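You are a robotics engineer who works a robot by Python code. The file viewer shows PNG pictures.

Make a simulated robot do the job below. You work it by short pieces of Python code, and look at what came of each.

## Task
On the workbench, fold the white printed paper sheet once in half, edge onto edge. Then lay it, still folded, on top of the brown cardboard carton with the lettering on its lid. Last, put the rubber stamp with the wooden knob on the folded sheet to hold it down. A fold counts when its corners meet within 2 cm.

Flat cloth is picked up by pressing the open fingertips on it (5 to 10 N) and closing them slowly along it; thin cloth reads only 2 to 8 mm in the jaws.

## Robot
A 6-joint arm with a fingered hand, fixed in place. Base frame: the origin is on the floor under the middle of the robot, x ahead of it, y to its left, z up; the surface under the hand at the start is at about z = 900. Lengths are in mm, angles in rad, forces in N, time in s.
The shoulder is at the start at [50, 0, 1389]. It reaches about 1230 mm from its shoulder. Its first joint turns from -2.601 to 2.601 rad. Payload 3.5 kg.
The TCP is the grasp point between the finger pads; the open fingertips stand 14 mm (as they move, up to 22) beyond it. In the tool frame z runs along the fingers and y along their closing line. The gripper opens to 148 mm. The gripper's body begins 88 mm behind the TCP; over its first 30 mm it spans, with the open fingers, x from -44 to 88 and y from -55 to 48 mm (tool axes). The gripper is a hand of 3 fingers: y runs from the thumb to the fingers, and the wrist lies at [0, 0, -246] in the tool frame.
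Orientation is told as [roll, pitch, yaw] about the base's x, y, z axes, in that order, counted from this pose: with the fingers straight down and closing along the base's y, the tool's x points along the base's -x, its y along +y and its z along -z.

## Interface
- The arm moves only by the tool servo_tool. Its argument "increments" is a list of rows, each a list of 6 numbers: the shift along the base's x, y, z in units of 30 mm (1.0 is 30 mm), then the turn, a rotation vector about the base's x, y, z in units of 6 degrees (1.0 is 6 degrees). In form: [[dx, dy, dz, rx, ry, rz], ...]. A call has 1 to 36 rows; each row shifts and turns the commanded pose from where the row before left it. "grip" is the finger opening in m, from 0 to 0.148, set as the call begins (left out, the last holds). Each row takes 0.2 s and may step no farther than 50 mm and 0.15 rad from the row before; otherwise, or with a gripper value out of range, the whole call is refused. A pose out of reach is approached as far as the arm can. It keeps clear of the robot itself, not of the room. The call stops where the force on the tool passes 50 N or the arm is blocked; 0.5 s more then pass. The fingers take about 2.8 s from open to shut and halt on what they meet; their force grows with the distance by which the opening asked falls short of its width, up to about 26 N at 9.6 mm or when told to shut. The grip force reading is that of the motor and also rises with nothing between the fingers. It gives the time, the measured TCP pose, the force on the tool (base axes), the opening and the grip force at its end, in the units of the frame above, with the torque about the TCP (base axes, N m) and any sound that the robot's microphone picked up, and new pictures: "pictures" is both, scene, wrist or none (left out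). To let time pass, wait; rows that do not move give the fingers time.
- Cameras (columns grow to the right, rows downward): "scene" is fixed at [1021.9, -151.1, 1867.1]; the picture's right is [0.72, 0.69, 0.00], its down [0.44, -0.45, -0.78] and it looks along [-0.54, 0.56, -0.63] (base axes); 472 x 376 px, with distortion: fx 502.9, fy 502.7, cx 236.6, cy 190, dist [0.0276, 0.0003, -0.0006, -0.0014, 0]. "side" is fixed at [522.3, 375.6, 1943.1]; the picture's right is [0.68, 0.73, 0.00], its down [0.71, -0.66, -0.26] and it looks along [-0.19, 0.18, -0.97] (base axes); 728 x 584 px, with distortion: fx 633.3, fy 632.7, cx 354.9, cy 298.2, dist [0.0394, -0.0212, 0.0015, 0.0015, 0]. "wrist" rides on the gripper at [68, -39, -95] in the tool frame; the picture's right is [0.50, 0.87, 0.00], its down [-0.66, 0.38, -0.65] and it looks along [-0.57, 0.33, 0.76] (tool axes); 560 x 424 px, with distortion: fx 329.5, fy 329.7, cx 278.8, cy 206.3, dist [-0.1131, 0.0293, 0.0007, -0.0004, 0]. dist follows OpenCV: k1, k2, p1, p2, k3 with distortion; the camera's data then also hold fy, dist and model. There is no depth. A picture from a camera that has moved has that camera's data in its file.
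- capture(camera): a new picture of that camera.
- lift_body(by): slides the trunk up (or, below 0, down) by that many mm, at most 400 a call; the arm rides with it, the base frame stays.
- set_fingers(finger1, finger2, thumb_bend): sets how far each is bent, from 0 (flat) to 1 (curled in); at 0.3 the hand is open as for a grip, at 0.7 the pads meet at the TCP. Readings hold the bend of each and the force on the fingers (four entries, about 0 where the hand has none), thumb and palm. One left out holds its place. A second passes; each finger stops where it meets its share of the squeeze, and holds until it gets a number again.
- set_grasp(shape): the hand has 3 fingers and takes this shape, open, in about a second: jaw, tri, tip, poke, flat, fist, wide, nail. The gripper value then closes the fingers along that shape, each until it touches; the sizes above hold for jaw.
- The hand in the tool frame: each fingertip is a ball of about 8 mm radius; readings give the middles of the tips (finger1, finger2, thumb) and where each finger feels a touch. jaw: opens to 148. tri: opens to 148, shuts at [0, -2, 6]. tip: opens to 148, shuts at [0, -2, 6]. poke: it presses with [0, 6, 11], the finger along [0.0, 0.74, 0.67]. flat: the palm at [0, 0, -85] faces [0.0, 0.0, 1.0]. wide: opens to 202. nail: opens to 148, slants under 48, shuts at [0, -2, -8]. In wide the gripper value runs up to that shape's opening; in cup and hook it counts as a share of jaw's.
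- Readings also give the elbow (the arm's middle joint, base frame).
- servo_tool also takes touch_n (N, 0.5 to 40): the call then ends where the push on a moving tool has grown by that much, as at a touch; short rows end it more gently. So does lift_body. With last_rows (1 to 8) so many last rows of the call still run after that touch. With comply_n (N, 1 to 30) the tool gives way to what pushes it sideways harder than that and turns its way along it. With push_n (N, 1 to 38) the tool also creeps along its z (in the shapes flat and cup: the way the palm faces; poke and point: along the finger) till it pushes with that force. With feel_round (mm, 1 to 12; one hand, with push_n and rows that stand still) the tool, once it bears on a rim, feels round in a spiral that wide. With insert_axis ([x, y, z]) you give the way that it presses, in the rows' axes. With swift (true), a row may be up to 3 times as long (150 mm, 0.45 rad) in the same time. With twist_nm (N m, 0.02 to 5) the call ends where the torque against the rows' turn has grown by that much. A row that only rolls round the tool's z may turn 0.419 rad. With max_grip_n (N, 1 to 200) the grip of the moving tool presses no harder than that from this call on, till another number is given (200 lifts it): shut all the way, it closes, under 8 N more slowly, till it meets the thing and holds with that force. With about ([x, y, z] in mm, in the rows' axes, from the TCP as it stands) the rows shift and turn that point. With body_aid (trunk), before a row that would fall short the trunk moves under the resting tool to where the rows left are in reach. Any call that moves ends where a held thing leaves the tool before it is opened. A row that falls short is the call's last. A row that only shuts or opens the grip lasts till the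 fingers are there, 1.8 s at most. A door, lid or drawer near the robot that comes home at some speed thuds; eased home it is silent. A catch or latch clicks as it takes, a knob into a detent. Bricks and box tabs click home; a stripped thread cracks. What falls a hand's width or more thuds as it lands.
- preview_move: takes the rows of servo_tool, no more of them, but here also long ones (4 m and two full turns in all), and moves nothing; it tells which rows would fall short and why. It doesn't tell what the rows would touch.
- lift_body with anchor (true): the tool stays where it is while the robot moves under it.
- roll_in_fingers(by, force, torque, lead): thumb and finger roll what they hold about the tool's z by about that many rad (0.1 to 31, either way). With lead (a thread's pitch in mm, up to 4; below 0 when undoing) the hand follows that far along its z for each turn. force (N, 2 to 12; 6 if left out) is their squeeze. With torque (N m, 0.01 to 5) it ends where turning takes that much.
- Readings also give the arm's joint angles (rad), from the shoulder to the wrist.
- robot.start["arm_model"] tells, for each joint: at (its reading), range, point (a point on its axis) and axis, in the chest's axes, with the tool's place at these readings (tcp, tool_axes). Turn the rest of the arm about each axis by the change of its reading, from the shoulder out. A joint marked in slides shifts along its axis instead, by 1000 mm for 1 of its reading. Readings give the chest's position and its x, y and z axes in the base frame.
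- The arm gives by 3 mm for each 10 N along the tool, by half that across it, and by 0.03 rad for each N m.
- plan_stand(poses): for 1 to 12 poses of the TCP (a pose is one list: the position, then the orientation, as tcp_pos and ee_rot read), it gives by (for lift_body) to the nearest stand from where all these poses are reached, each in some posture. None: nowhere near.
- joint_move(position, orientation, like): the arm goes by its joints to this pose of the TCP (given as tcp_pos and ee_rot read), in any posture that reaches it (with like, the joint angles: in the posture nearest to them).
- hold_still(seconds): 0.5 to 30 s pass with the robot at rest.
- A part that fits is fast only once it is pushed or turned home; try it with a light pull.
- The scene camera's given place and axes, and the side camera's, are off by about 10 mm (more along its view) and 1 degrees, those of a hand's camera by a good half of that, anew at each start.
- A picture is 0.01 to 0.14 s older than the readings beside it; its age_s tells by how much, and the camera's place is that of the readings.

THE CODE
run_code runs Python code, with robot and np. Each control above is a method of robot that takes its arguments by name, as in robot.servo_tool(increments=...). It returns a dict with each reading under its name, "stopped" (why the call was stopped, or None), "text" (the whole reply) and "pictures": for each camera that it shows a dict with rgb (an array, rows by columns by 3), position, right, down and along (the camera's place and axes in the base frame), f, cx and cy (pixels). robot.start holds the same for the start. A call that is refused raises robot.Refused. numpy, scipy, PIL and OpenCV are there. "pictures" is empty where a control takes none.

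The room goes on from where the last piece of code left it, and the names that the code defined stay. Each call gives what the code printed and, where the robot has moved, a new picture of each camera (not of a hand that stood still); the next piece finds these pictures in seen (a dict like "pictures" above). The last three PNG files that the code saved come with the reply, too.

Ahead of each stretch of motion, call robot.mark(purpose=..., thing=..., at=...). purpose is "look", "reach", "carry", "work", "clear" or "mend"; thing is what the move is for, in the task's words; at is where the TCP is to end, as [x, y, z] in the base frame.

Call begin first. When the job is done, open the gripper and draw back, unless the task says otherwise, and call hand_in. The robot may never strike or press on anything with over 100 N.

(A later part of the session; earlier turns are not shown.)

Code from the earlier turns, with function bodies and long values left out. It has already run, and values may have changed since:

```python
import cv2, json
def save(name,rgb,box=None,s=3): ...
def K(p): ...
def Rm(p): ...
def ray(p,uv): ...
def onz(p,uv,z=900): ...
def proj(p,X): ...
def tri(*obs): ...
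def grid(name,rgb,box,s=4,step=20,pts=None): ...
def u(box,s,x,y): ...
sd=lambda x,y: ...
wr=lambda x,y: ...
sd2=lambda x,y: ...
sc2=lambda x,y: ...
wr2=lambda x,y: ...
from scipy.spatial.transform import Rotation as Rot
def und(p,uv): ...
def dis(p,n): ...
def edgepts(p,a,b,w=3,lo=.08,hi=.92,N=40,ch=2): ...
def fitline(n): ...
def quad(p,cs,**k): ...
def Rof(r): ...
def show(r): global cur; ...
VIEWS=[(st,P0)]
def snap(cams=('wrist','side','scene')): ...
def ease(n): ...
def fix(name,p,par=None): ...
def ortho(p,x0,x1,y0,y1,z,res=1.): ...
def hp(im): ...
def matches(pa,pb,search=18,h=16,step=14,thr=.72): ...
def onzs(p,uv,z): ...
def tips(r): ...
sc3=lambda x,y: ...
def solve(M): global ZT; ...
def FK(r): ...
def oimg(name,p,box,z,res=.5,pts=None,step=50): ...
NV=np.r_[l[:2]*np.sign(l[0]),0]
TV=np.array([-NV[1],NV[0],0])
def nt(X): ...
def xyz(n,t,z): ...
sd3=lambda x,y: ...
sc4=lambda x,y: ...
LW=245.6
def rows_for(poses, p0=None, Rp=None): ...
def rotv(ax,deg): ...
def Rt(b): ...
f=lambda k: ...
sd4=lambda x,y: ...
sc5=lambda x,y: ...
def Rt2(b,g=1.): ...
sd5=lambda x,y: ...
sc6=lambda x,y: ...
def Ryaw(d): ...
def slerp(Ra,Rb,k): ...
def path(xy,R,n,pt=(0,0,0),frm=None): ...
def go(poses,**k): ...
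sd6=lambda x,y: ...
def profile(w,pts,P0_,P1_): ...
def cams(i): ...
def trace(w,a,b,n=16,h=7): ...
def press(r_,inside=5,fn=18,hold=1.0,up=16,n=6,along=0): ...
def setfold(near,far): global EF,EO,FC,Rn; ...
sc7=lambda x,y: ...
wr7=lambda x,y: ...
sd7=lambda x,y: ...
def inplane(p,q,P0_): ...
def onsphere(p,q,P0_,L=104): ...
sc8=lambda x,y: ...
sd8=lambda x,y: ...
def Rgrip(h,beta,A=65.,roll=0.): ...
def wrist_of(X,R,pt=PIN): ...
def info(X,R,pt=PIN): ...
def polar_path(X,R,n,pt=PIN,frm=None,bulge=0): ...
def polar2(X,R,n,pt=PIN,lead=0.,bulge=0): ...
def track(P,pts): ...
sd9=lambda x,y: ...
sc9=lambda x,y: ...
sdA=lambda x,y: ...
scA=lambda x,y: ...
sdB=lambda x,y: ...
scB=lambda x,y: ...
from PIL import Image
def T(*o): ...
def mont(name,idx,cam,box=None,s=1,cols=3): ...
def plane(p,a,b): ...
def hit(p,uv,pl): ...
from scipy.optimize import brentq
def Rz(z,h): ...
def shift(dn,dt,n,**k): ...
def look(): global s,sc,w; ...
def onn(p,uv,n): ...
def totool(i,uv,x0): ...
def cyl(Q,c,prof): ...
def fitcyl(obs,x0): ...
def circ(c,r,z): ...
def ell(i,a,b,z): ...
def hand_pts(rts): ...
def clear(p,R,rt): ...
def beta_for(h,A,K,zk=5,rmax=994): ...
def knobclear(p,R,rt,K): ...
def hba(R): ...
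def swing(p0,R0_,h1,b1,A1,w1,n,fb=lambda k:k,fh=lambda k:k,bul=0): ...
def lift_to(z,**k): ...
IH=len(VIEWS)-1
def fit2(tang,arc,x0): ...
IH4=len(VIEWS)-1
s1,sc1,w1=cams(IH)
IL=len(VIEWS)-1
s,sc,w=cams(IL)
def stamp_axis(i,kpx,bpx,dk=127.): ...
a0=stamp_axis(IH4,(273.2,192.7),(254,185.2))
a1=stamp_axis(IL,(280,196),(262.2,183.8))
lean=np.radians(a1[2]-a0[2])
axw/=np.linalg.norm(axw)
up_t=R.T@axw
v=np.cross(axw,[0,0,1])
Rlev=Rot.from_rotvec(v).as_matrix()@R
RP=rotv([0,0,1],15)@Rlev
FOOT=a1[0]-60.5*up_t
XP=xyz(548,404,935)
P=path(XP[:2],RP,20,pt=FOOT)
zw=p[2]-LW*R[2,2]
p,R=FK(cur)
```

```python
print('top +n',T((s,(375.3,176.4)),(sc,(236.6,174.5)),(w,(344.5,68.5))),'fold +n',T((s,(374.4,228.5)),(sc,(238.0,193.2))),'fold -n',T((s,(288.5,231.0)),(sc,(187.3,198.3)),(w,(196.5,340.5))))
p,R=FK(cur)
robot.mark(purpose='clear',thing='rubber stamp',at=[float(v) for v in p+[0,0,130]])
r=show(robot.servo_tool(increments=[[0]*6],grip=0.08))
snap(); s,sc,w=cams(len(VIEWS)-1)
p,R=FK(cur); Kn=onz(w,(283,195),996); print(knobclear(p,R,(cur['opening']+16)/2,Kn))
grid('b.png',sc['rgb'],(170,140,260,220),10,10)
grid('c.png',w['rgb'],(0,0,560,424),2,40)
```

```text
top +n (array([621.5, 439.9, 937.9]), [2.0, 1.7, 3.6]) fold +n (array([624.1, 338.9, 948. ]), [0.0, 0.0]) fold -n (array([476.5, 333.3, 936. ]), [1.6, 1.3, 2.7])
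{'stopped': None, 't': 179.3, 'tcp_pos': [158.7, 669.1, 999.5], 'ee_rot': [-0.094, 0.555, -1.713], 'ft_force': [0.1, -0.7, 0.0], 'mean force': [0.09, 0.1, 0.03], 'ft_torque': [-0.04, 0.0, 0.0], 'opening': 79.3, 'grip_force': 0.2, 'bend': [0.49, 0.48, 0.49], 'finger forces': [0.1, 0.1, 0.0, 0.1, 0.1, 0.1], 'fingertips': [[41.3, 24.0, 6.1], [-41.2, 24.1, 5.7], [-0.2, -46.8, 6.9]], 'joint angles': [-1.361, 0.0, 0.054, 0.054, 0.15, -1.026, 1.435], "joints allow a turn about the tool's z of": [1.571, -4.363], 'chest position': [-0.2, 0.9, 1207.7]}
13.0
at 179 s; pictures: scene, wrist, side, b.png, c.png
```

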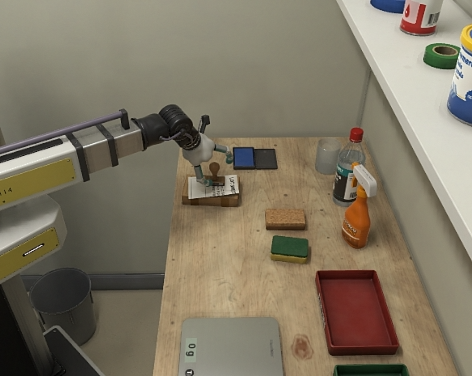

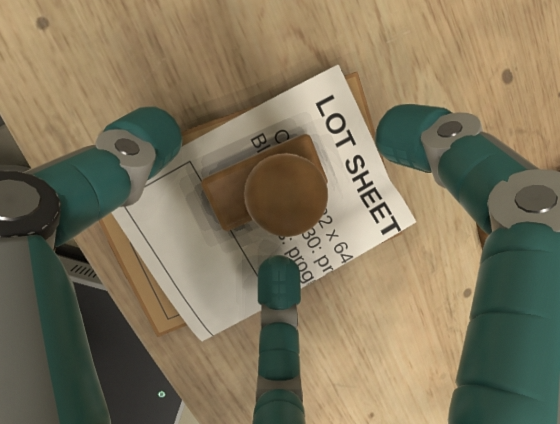

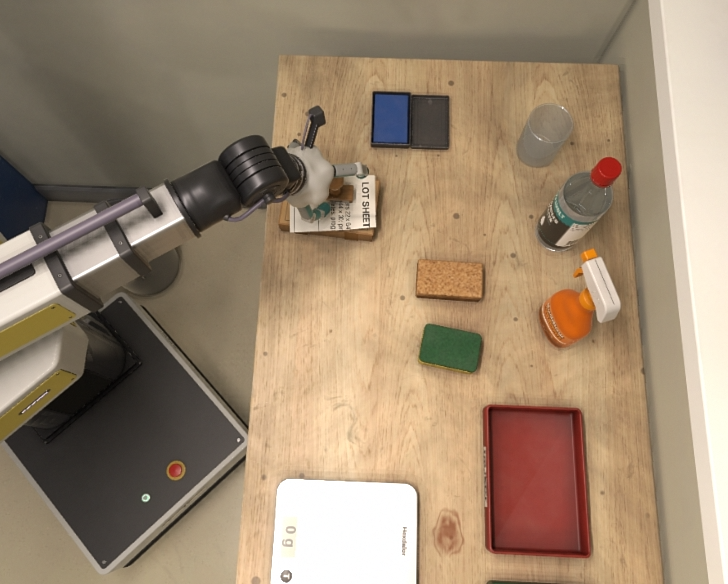

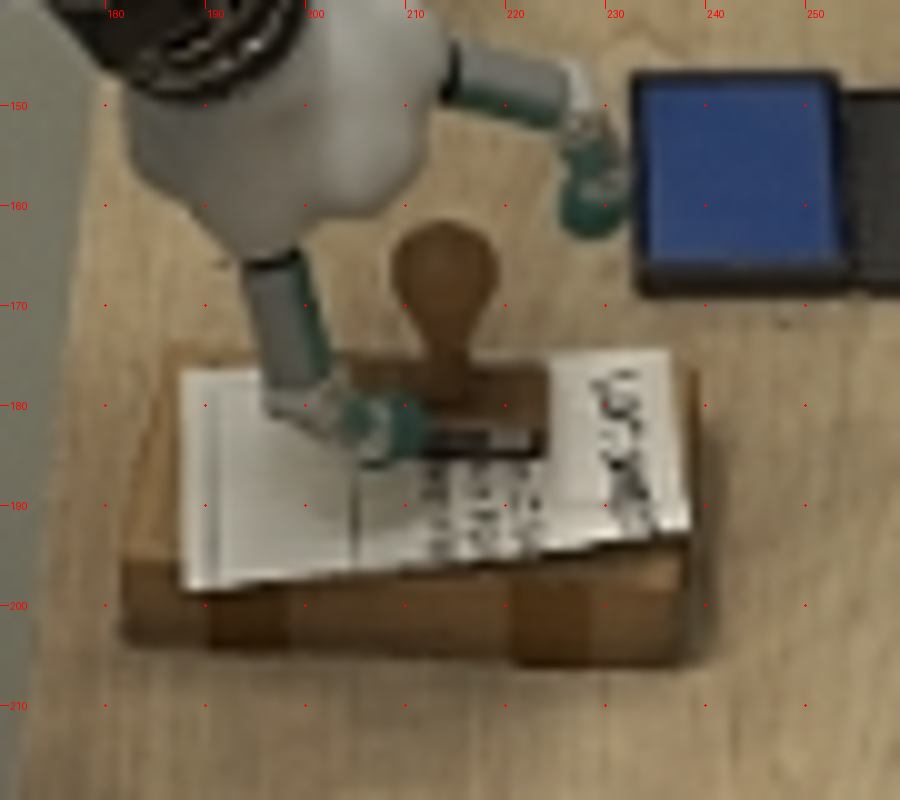

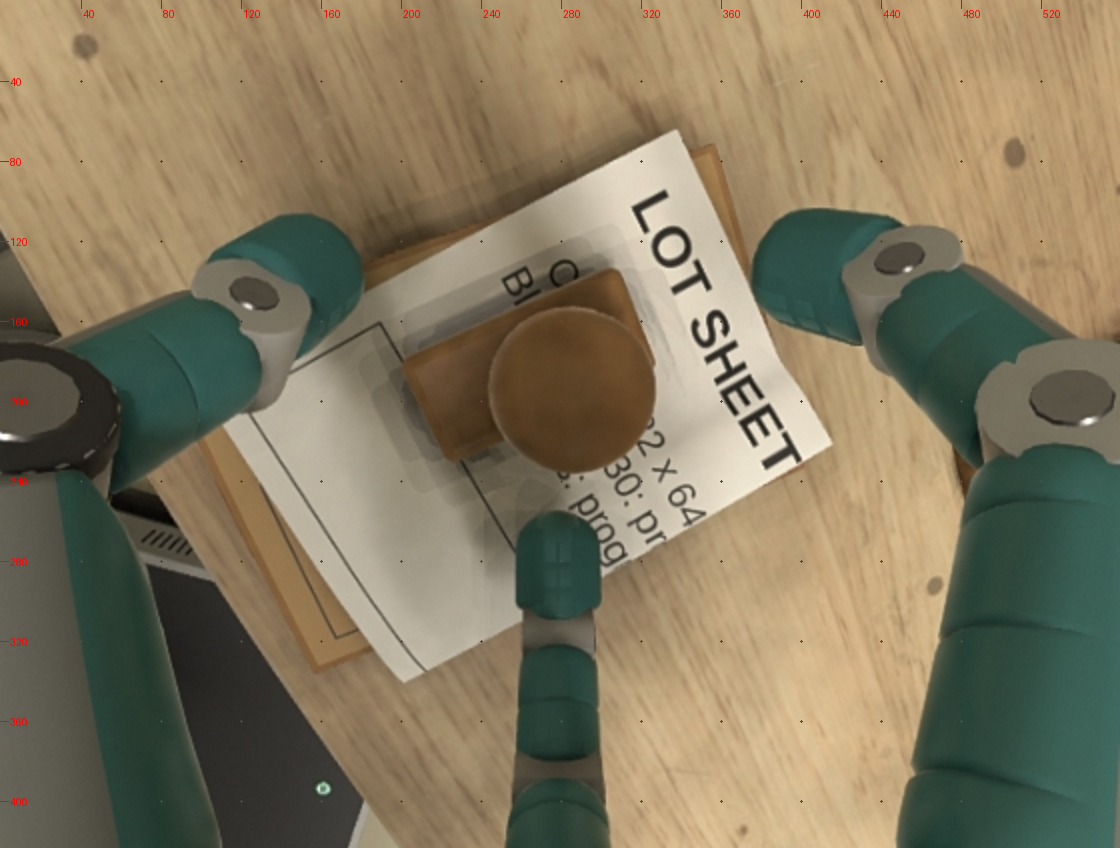

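```python
p,R=FK(cur)
back=p+[0,0,130]-85*NV-57*TV
robot.mark(purpose='clear',thing='rubber stamp',at=[float(v) for v in back])
show(robot.lift_body(by=130))
snap(); IE1=len(VIEWS)-1
go(path(back[:2],FK(cur)[1],6),grip=0.12)
snap(); IE2=len(VIEWS)-1; s,sc,w=cams(IE2)
grid('a.png',s['rgb'],(265,145,395,255),8,10)
grid('b.png',sc['rgb'],(172,150,252,215),13,10)
grid('c.png',cams(IE1)[2]['rgb'],(130,60,430,320),4,20)
```

```text
{'stopped': None, 't': 181.3, 'tcp_pos': [159.3, 667.2, 1130.7], 'ee_rot': [-0.093, 0.556, -1.712], 'ft_force': [-0.2, 0.0, -0.5], 'ft_torque': [0.03, 0.02, -0.02], 'opening': 79.6, 'grip_force': 0.2, 'bend': [0.49, 0.48, 0.49], 'finger forces': [0.0, 0.0, 0.1, 0.1, 0.0, 0.0], 'fingertips': [[41.3, 24.0, 6.1], [-41.2, 24.1, 5.7], [0.2, -48.2, 5.8]], 'joint angles': [-1.361, 0.0, 0.054, 0.054, 0.15, -1.026, 1.435], 'chest position': [-0.4, -0.2, 1338.9]}
{'stopped': None, 't': 182.9, 'tcp_pos': [139.3, 570.6, 1130.2], 'ee_rot': [-0.094, 0.559, -1.713], 'ft_force': [0.4, 0.7, 0.4], 'ft_torque': [0.0, 0.0, -0.03], 'opening': 118.9, 'grip_force': 0.0, 'bend': [0.38, 0.38, 0.38], 'finger forces': [0.0, 0.0, 0.0, 0.0, 0.0, 0.0], 'fingertips': [[59.3, 33.8, 6.1], [-59.0, 34.3, 6.0], [0.3, -68.4, 5.9]], 'joint angles': [-1.361, 0.0, 0.005, 0.005, 0.152, -1.025, 1.435], "joints allow a turn about the tool's z of": [1.571, -4.363], 'chest position': [-0.4, -0.3, 1338.9]}
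at 183 s; pictures: scene, wrist, side, a.png, b.png, c.png
```

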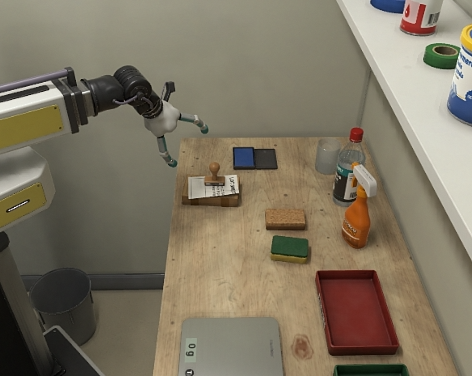

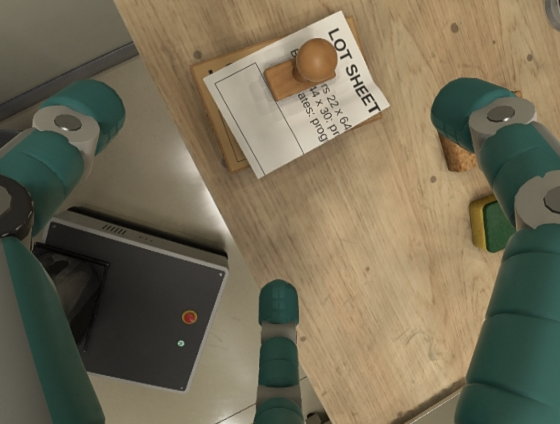

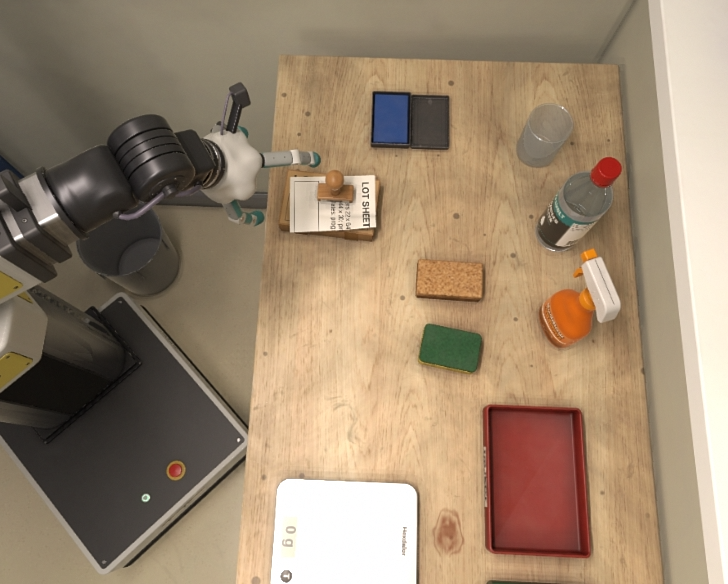

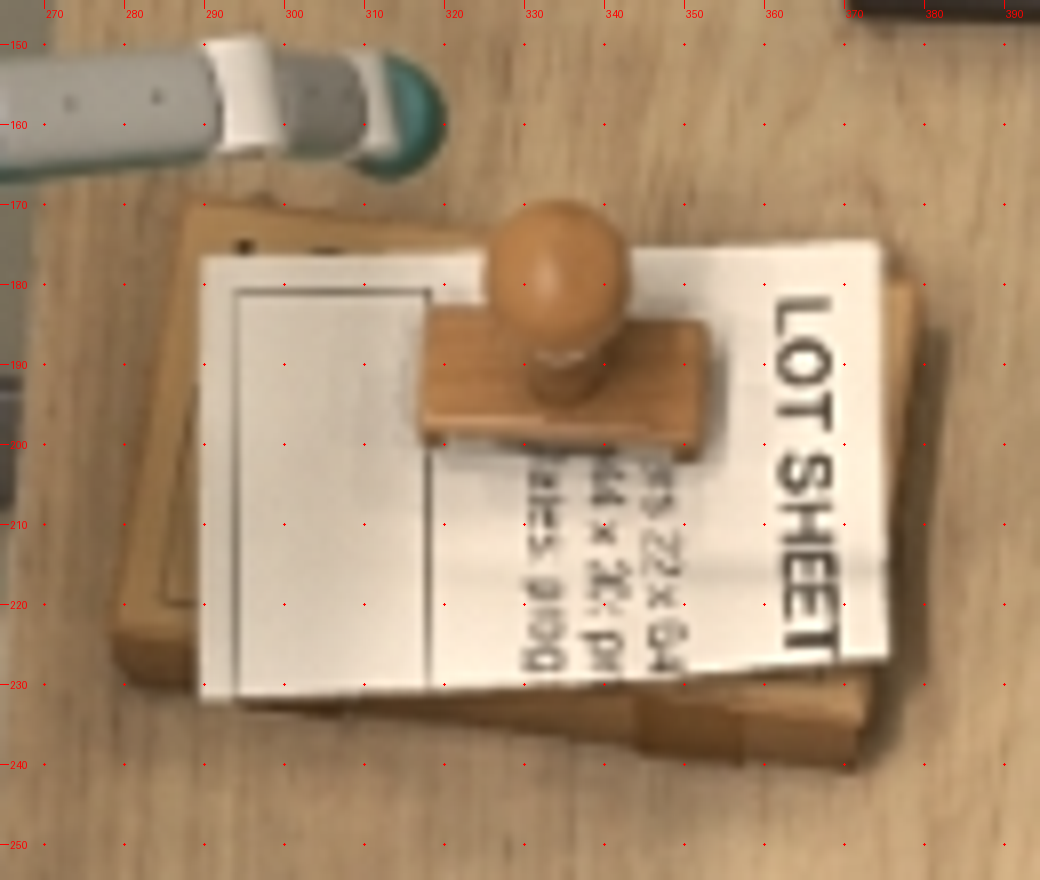

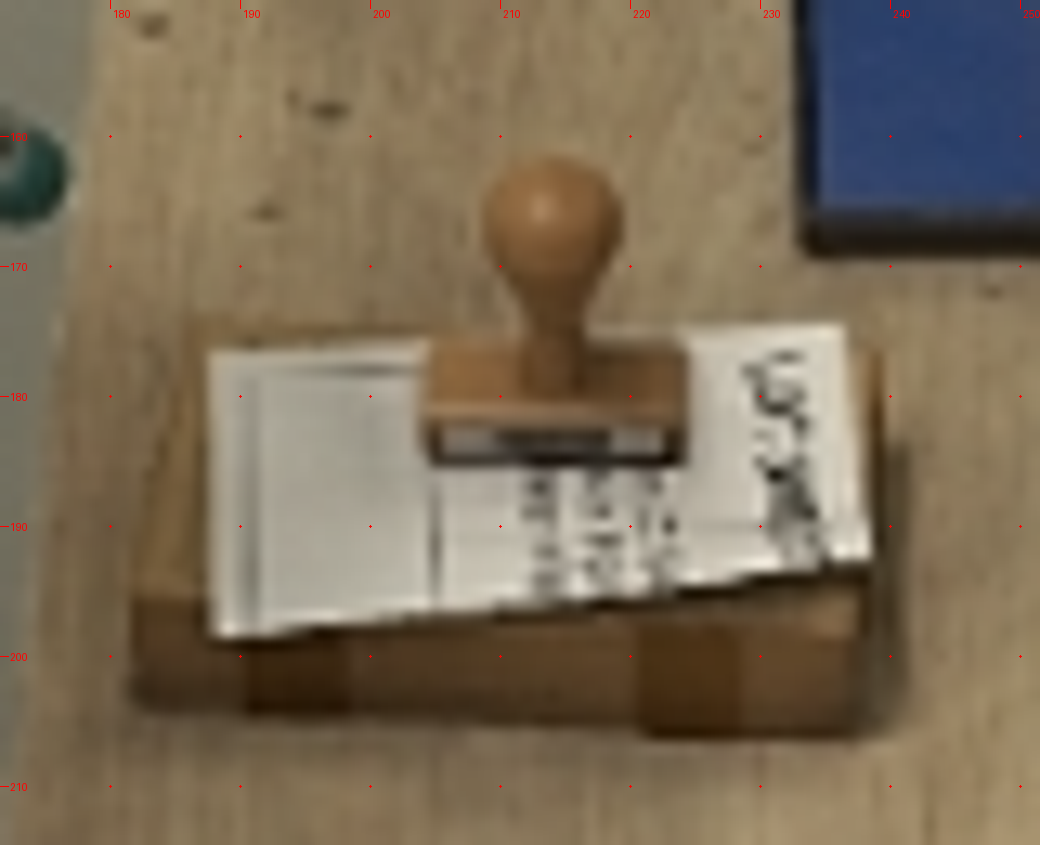

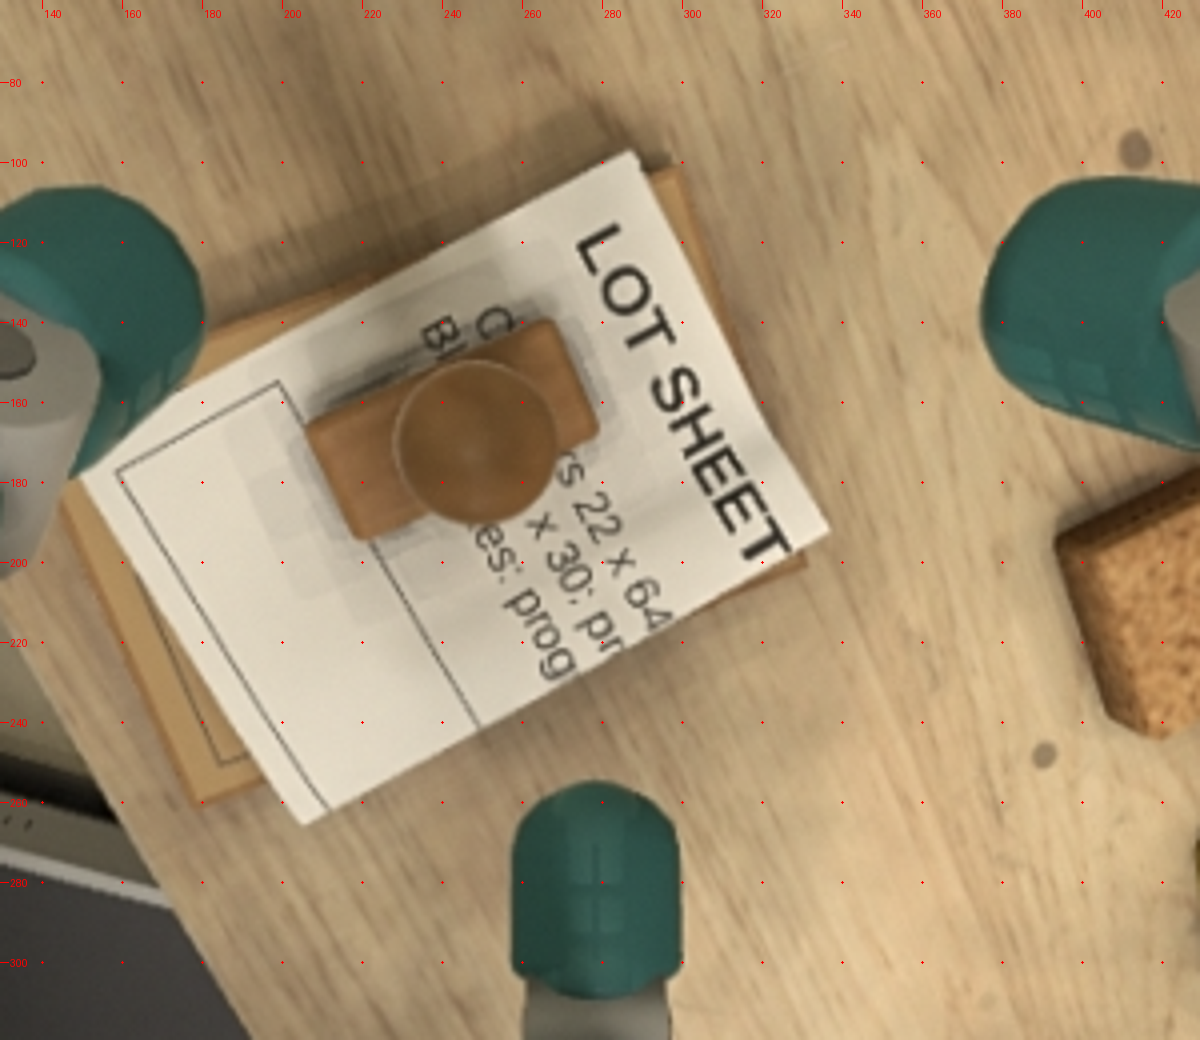

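```python
show(robot.hold_still(seconds=3))
snap(); IE3=len(VIEWS)-1; s,sc,w=cams(IE3)
for c in ('side','scene','wrist'):
    d=np.abs(cv2.GaussianBlur(VIEWS[IE3][1][c]['rgb'].astype(float),(5,5),1).mean(2)-cv2.GaussianBlur(VIEWS[IE2][1][c]['rgb'].astype(float),(5,5),1).mean(2)); print(c,round(d.max(),1),(d>25).sum())
print('top +n',T((s,(374.2,174.4)),(sc,(236.4,174.4))),'top -n',T((s,(289.4,176.3)),(sc,(187.5,176.4))))
print('fold +n',T((s,(375.7,226.6)),(sc,(238.5,192.3))),'fold -n',T((s,(289.2,232.2)),(sc,(187.7,198.5))))
print('knob',T((s,(334.1,178.5)),(sc,(214,166.7))))
grid('a.png',w['rgb'],(180,0,400,190),5,20)
a=VIEWS[0][1]['side']['rgb']; b=VIEWS[IE3][1]['side']['rgb']
Image.fromarray(np.hstack([a[40:584,230:680],b[40:584,230:680],((a.astype(int)+b)//2).astype(np.uint8)[40:584,230:680]])).save('b.png')
```

```text
{'stopped': None, 't': 185.9, 'tcp_pos': [139.3, 571.0, 1130.1], 'ee_rot': [-0.094, 0.559, -1.713], 'ft_force': [0.8, 0.1, -0.4], 'mean force': [-0.06, 0.03, -0.13], 'ft_torque': [0.01, 0.0, 0.02], 'opening': 118.9, 'grip_force': 0.1, 'bend': [0.38, 0.38, 0.38], 'finger forces': [0.0, 0.1, 0.0, 0.1, 0.0, 0.0], 'fingertips': [[59.3, 33.8, 6.1], [-59.0, 34.3, 6.0], [0.3, -68.4, 5.9]], 'joint angles': [-1.361, 0.0, 0.005, 0.005, 0.152, -1.026, 1.435], 'chest position': [-0.4, -0.3, 1338.9]}
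side 49.0 38
scene 19.8 0
wrist 16.8 0
top +n (array([621.8, 446.4, 934.9]), [0.5, 0.5]) top -n (array([472.9, 436.5, 935.9]), [0.0, 0.0])
fold +n (array([625.9, 342.1, 948.7]), [0.3, 0.3]) fold -n (array([479. , 331.7, 935.4]), [0.3, 0.3])
knob (array([554.6, 405.7, 994.6]), [0.4, 0.4])
at 186 s; pictures: scene, wrist, side, a.png, b.png
```

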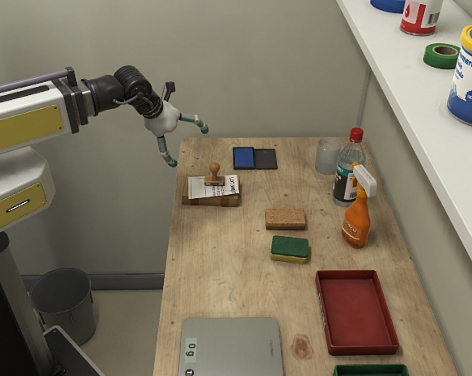

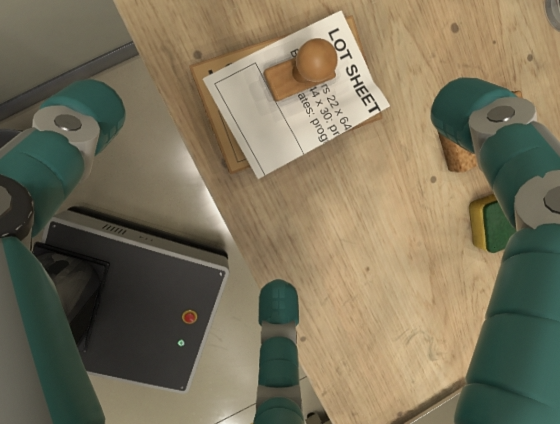

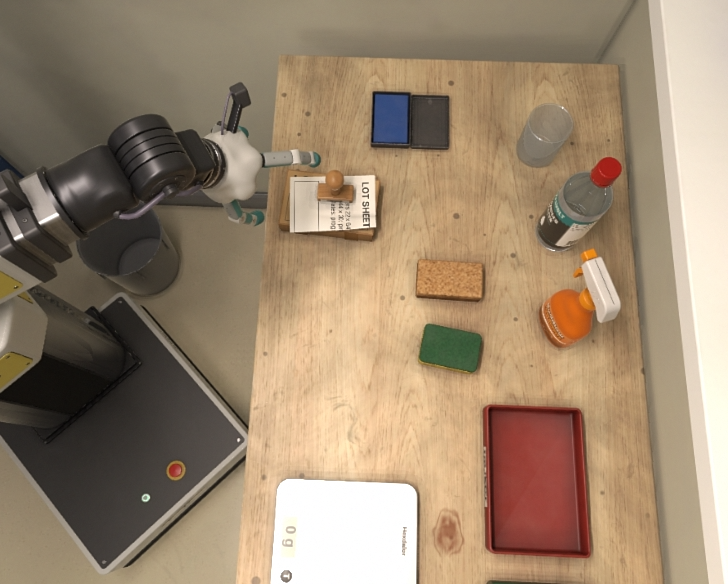

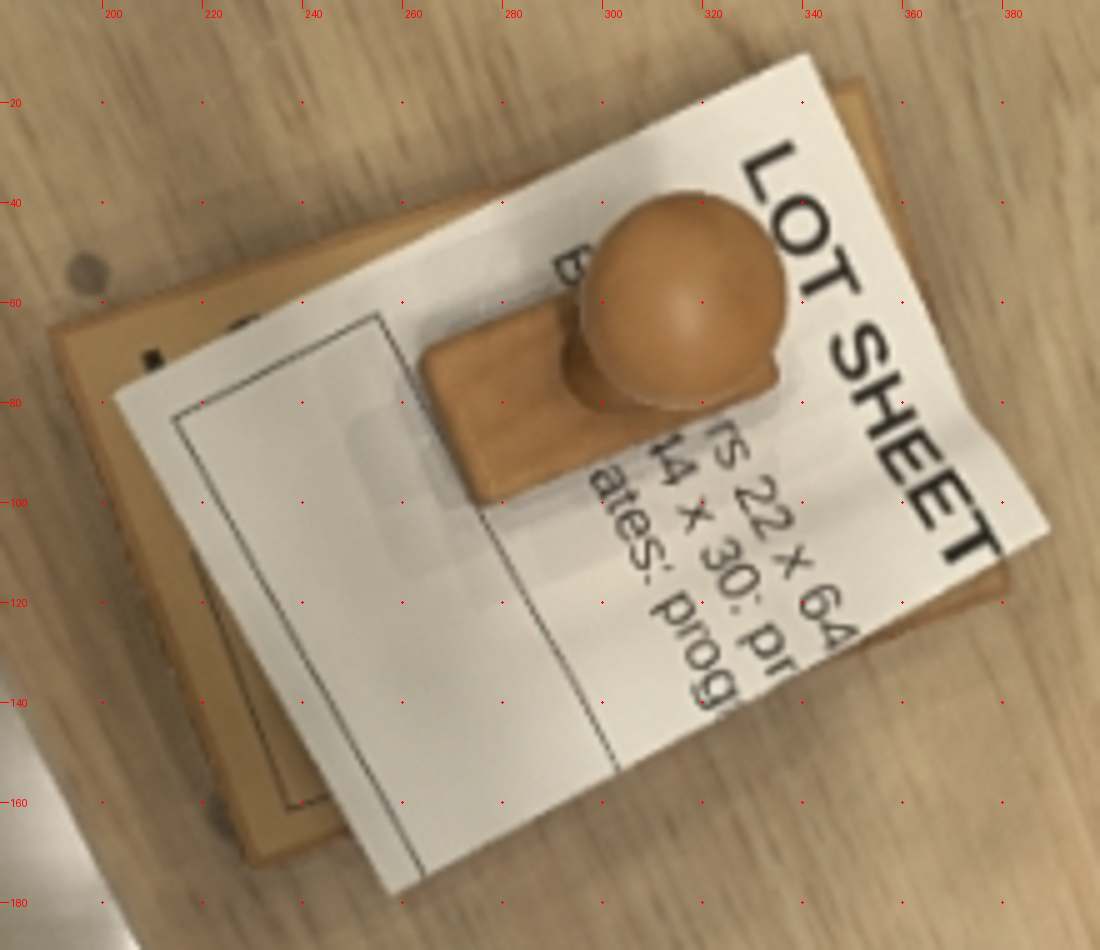

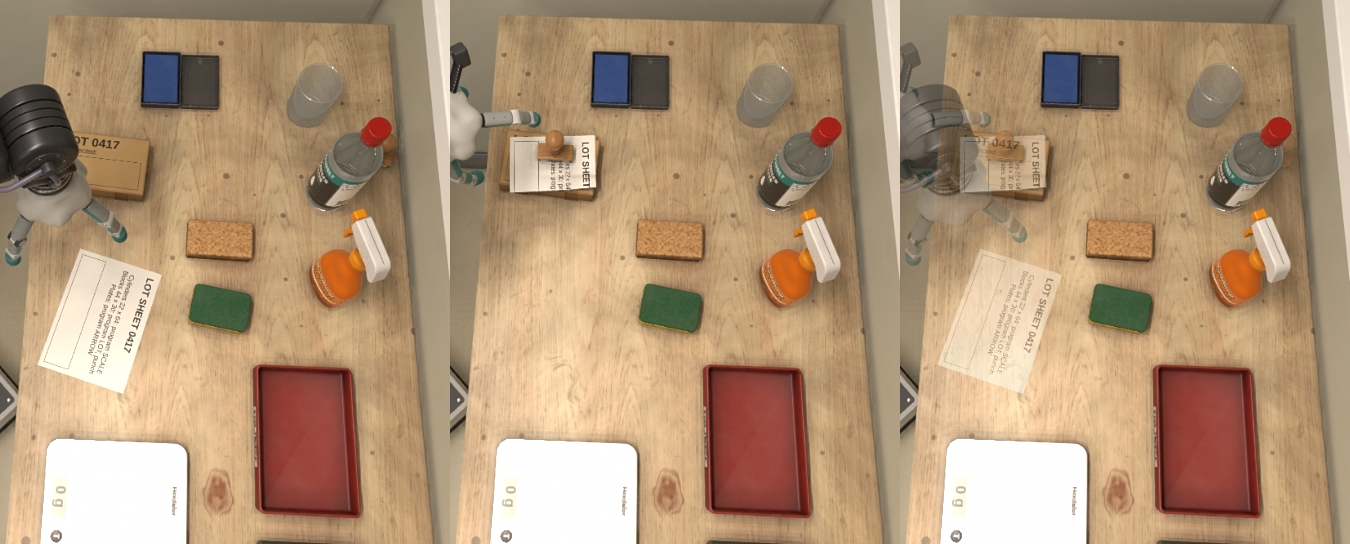

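Request:
hand_in()

```text
Handed in.
```

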